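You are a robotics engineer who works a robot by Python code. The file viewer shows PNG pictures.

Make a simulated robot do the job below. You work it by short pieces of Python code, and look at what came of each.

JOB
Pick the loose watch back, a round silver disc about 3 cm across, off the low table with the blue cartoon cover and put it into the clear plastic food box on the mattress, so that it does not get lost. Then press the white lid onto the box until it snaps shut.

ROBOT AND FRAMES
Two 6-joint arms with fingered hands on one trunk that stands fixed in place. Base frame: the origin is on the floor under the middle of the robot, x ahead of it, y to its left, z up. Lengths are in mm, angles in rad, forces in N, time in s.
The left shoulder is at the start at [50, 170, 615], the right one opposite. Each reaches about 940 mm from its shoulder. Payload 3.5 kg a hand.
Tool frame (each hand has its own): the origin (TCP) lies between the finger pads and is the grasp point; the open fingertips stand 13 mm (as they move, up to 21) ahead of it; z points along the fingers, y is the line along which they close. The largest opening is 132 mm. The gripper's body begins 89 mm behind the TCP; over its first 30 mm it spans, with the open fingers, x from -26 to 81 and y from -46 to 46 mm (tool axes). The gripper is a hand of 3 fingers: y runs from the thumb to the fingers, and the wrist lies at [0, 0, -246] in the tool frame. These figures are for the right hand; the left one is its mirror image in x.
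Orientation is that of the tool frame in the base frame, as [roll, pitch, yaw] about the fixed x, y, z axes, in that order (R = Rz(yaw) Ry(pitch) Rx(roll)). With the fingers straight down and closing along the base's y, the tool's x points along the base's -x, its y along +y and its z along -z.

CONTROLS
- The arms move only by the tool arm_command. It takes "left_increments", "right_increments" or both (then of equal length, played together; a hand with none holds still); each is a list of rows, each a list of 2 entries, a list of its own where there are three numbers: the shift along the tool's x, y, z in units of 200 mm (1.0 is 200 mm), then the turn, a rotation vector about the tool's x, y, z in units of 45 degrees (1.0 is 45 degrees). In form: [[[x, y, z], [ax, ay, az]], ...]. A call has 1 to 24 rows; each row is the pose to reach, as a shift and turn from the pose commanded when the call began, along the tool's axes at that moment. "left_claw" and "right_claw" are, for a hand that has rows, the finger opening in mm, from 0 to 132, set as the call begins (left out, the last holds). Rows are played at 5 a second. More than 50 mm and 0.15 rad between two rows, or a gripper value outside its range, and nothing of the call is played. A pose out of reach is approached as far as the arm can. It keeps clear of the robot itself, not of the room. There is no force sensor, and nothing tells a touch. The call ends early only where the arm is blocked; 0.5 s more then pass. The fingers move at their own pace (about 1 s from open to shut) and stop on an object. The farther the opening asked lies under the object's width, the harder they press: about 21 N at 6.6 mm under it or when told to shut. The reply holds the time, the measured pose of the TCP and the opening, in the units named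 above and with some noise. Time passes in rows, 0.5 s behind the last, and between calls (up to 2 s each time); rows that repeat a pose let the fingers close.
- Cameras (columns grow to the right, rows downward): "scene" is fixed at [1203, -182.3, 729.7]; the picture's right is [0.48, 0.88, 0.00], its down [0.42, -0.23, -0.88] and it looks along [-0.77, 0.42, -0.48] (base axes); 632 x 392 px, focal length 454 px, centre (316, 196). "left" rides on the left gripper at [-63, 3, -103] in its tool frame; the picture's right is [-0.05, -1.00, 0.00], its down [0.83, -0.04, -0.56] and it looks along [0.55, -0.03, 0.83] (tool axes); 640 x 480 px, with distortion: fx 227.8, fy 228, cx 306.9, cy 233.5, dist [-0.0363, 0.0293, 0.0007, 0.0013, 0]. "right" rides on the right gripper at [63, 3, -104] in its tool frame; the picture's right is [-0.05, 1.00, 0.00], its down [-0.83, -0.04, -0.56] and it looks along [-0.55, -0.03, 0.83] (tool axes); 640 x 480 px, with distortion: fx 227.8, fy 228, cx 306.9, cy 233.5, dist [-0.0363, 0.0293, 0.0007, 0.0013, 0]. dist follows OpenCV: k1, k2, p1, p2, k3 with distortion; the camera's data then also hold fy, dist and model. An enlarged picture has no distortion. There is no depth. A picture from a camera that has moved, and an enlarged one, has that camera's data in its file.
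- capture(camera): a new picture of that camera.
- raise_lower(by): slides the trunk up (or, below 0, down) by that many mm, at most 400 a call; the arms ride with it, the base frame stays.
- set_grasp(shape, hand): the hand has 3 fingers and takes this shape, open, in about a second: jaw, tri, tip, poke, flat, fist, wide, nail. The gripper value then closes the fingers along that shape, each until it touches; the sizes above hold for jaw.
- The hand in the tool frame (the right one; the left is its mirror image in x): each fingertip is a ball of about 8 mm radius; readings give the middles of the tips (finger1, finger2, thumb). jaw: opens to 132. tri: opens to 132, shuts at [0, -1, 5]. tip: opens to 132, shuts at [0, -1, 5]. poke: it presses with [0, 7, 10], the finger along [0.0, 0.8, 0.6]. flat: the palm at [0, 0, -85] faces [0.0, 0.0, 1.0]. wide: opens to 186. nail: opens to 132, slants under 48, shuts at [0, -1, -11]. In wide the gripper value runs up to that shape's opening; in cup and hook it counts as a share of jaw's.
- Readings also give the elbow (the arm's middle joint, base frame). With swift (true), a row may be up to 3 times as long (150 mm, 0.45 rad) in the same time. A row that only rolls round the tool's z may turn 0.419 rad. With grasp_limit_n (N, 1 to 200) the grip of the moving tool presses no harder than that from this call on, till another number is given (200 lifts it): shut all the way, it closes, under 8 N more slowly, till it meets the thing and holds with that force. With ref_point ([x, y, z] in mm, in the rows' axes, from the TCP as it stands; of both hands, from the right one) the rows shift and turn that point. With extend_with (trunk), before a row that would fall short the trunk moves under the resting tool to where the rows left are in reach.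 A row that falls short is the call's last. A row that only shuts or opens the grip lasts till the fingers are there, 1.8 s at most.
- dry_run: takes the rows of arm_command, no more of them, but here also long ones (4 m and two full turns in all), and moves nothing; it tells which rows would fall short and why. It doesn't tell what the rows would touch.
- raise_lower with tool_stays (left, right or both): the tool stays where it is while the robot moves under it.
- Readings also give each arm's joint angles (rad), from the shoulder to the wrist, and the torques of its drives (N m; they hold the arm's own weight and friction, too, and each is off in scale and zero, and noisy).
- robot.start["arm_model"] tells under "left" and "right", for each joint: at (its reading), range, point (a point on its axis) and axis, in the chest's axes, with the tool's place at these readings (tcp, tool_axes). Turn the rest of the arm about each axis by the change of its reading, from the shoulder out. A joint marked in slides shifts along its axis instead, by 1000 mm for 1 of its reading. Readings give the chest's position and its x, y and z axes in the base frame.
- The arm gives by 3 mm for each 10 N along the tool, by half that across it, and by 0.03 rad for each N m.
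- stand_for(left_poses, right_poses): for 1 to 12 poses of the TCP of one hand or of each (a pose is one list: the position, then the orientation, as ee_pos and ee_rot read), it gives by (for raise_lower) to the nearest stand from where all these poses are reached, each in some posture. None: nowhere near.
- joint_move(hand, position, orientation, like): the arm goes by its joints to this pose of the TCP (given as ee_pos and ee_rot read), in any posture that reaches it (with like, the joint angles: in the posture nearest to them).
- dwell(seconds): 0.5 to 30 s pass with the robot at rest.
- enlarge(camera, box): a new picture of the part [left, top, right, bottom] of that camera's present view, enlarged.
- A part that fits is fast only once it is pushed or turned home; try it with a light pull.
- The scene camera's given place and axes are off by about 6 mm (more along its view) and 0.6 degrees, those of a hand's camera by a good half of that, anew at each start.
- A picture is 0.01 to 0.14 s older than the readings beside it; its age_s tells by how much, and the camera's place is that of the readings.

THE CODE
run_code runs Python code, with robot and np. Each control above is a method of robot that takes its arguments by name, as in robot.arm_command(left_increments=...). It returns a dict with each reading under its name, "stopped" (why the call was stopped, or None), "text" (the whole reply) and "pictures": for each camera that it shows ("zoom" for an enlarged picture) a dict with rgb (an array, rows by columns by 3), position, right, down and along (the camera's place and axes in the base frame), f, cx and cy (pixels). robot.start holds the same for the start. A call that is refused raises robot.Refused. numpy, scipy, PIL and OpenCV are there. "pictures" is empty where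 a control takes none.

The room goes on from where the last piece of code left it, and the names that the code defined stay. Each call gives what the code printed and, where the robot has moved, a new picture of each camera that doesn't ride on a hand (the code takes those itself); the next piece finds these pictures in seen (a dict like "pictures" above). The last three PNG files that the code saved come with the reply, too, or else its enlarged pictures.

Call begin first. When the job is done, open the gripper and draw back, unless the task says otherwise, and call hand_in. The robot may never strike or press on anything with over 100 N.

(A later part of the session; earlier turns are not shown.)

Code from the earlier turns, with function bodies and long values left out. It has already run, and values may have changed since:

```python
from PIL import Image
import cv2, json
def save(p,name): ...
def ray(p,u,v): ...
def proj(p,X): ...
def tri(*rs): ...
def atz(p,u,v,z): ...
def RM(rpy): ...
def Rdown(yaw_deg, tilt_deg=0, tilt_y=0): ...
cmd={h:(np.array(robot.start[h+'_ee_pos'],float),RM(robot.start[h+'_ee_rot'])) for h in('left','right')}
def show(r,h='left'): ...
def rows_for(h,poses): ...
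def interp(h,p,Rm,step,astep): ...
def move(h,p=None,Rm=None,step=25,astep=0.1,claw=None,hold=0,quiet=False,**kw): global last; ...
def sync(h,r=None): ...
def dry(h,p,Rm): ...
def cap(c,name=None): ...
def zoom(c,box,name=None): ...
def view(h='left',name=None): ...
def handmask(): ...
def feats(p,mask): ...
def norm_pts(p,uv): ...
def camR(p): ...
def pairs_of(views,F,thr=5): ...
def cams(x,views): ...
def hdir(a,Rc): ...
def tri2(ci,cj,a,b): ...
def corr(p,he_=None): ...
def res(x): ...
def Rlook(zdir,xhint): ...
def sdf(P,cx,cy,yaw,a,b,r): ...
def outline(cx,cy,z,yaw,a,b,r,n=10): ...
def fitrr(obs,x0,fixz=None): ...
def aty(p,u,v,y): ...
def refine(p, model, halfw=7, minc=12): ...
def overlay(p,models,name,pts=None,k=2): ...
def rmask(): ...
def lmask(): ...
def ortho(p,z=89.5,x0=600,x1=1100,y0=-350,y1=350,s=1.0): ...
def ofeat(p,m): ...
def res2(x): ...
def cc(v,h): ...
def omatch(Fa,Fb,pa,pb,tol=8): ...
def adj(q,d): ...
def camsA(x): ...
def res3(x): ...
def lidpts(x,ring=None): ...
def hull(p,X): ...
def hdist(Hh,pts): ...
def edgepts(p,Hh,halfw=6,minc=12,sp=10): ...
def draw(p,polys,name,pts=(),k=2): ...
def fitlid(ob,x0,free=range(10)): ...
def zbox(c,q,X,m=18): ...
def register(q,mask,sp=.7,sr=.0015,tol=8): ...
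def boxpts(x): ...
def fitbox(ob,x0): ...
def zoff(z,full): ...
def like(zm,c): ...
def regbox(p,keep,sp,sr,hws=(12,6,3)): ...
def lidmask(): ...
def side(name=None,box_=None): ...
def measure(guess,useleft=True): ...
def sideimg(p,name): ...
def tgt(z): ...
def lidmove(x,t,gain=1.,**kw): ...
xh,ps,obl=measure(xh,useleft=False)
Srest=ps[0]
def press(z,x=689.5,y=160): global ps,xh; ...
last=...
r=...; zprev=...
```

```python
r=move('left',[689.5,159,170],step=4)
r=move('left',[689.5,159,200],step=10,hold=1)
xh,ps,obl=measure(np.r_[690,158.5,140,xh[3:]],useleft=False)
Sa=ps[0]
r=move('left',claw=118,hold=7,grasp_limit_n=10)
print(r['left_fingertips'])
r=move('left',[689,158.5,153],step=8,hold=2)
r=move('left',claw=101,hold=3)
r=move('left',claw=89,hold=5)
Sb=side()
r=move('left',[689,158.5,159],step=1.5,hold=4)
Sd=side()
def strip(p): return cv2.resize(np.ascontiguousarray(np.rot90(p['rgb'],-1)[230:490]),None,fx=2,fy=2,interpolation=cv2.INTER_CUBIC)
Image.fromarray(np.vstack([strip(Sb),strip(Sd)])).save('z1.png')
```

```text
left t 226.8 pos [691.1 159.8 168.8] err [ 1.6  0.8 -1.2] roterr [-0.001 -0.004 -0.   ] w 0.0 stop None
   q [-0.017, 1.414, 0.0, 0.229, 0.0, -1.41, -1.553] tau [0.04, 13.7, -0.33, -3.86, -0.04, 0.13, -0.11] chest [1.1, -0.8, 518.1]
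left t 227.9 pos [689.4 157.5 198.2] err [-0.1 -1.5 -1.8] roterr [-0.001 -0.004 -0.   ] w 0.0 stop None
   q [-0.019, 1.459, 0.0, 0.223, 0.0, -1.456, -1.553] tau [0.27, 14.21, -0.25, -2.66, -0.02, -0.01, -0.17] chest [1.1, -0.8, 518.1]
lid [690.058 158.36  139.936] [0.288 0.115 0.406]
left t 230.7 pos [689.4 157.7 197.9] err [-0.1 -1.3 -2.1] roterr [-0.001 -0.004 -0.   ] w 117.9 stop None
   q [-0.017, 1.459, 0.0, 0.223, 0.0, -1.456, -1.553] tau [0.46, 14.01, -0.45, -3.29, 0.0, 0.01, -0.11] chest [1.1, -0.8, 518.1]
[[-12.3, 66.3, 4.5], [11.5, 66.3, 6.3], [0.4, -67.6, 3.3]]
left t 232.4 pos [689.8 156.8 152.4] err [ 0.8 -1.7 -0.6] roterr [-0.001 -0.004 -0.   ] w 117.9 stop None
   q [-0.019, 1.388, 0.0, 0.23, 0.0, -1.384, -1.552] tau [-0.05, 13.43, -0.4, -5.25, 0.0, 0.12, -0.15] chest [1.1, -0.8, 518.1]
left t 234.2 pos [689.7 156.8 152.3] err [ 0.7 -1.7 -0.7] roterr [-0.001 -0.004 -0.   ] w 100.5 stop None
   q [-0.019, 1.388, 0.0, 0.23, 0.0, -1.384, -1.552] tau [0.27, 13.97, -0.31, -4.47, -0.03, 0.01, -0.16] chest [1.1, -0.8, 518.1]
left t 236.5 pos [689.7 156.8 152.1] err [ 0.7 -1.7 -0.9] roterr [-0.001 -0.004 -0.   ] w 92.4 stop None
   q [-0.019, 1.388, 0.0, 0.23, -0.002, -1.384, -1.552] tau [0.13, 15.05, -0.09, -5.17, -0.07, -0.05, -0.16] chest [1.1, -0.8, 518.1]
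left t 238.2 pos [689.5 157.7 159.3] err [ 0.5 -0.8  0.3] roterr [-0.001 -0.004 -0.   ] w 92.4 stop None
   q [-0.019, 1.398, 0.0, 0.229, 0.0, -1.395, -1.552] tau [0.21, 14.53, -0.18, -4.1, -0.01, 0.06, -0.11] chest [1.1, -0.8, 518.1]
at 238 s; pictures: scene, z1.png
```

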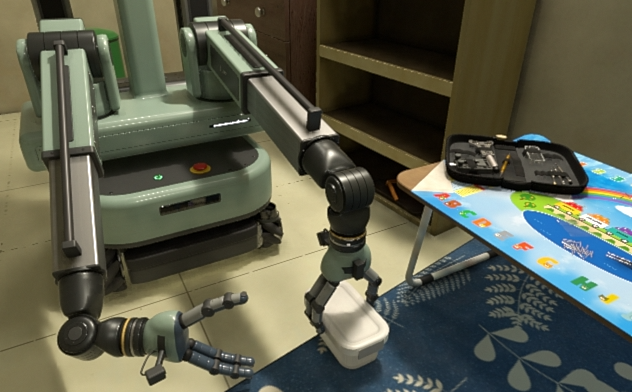

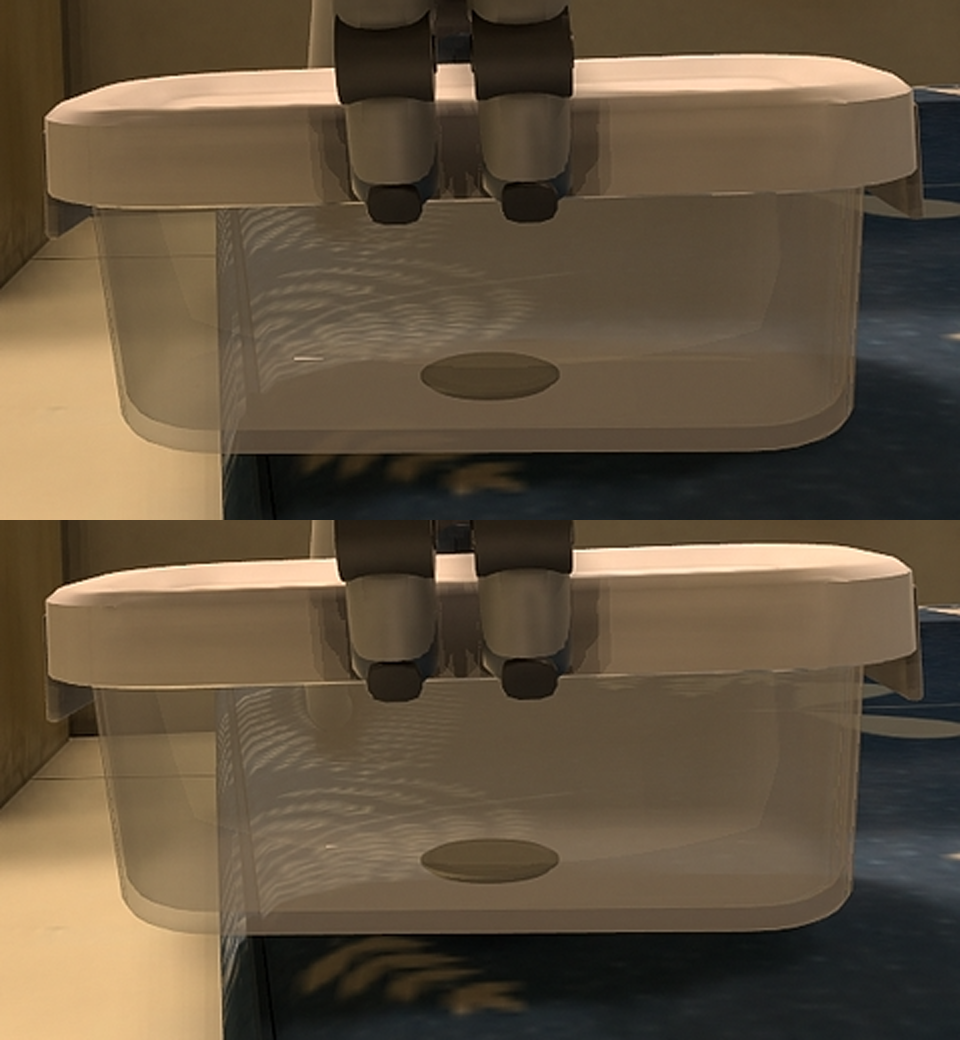

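```python
r=move('left',[689.5,159.5,151],step=1.5,hold=3)
Se=side()
r=move('left',claw=120,hold=5)
r=move('left',[689.5,159.5,240],step=10,hold=1)
xh,ps,obl=measure(np.r_[690,159.5,140,xh[3:]],useleft=False)
Image.fromarray(np.vstack([strip(Srest),strip(ps[0])])).save('z1.png')
r=move('left',[620,150,340],step=20,claw=132)
r=move('right',[640,-120,290],step=20)
r=robot.raise_lower(by=100);last=r
for h in cmd: cmd[h]=(cmd[h][0]+[0,0,100],cmd[h][1])
r=robot.dwell(seconds=2);last=r;show(r,'left');show(r,'right')
save(zoom('scene',[280,262,440,380]),'z2.png')
save(zoom('scene',[390,120,632,270]),'z3.png')
```

```text
left t 240.1 pos [691.2 159.  151.5] err [ 1.7 -0.5  0.5] roterr [ 0.001 -0.004  0.   ] w 92.4 stop None
   q [-0.017, 1.388, 0.0, 0.232, -0.002, -1.384, -1.553] tau [0.45, 14.11, -0.37, -4.82, -0.13, 0.04, -0.15] chest [1.1, -0.8, 518.2]
left t 242.3 pos [691.9 159.3 151.2] err [ 2.4 -0.2  0.2] roterr [-0.001 -0.004 -0.   ] w 120.2 stop None
   q [-0.017, 1.388, 0.0, 0.232, 0.0, -1.382, -1.555] tau [0.28, 13.81, -0.17, -4.18, 0.01, 0.03, -0.15] chest [1.1, -0.8, 518.1]
left t 244.6 pos [689.8 159.8 239.7] err [ 0.3  0.3 -0.3] roterr [-0.001 -0.004 -0.   ] w 120.2 stop None
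   q [-0.016, 1.524, 0.0, 0.22, 0.0, -1.518, -1.555] tau [0.24, 14.66, -0.08, -1.41, -0.03, -0.05, -0.18] chest [1.1, -0.8, 518.1]
lid [691.614 159.294 140.083] [0.263 0.088 0.423]
left t 246.5 pos [620.8 149.2 341.2] err [ 0.8 -0.8  1.2] roterr [-0.001 -0.006 -0.   ] w 132.2 stop None
   q [-0.035, 1.695, 0.0, 0.154, -0.002, -1.689, -1.536] tau [-0.2, 13.04, -0.31, 2.89, 0.03, -0.04, -0.13] chest [1.0, -0.8, 518.1]
right t 248.7 pos [ 637.9 -118.4  290.1] err [-2.1  1.6  0.1] roterr [-0.003 -0.004  0.   ] w 131.8 stop None
   q [0.34, 1.152, 0.0, 0.134, 1.621, -1.454, 1.143] tau [0.21, 12.29, 0.45, -9.74, 0.96, -0.44, 0.2] chest [1.0, -0.9, 518.1]
left t 252.3 pos [621.7 148.1 440.8] err [ 1.7 -1.9  0.8] roterr [-0.001 -0.004 -0.   ] w 132.2 stop None
   q [-0.035, 1.7, 0.0, 0.155, 0.0, -1.696, -1.536] tau [0.23, 12.62, -0.43, 2.47, 0.0, 0.04, -0.14] chest [0.5, 0.2, 613.2]
right t 252.3 pos [ 638.  -119.3  391.4] err [-2.   0.7  1.4] roterr [-0.002 -0.006  0.002] w 131.8 stop None
   q [0.34, 1.155, 0.0, 0.133, 1.621, -1.454, 1.147] tau [-0.01, 12.36, 0.35, -9.61, 0.88, -0.35, 0.22] chest [0.5, 0.2, 613.2]
at 252 s; pictures: scene, z1.png, z2.png, z3.png
```

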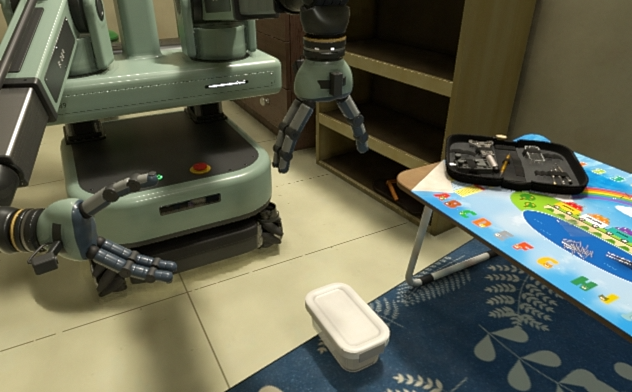

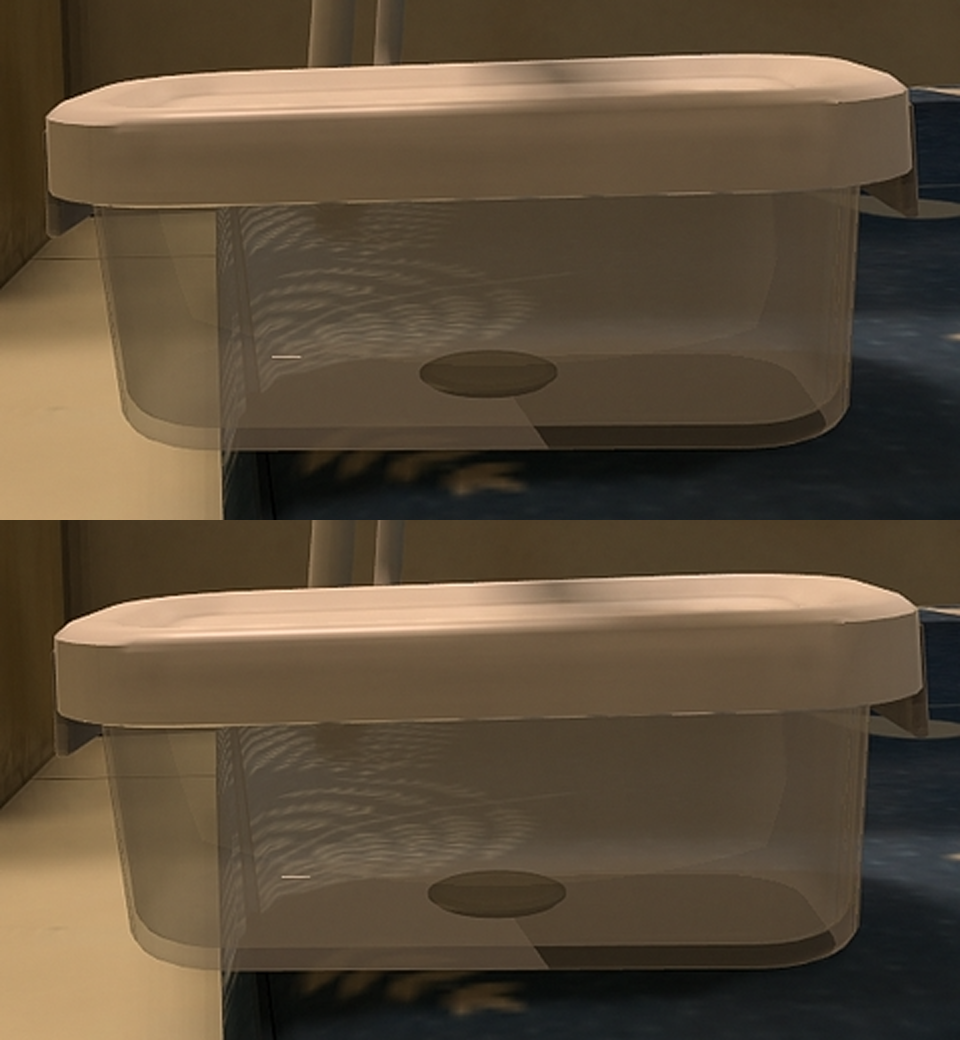

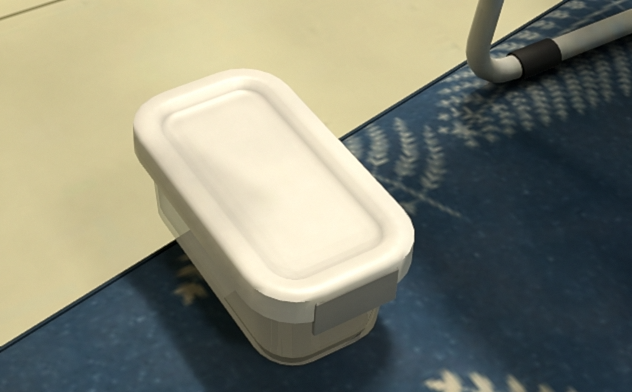

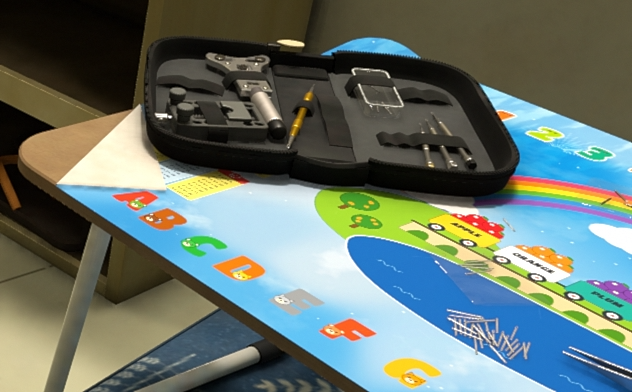

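Request:
hand_in()

```text
Handed in.
```

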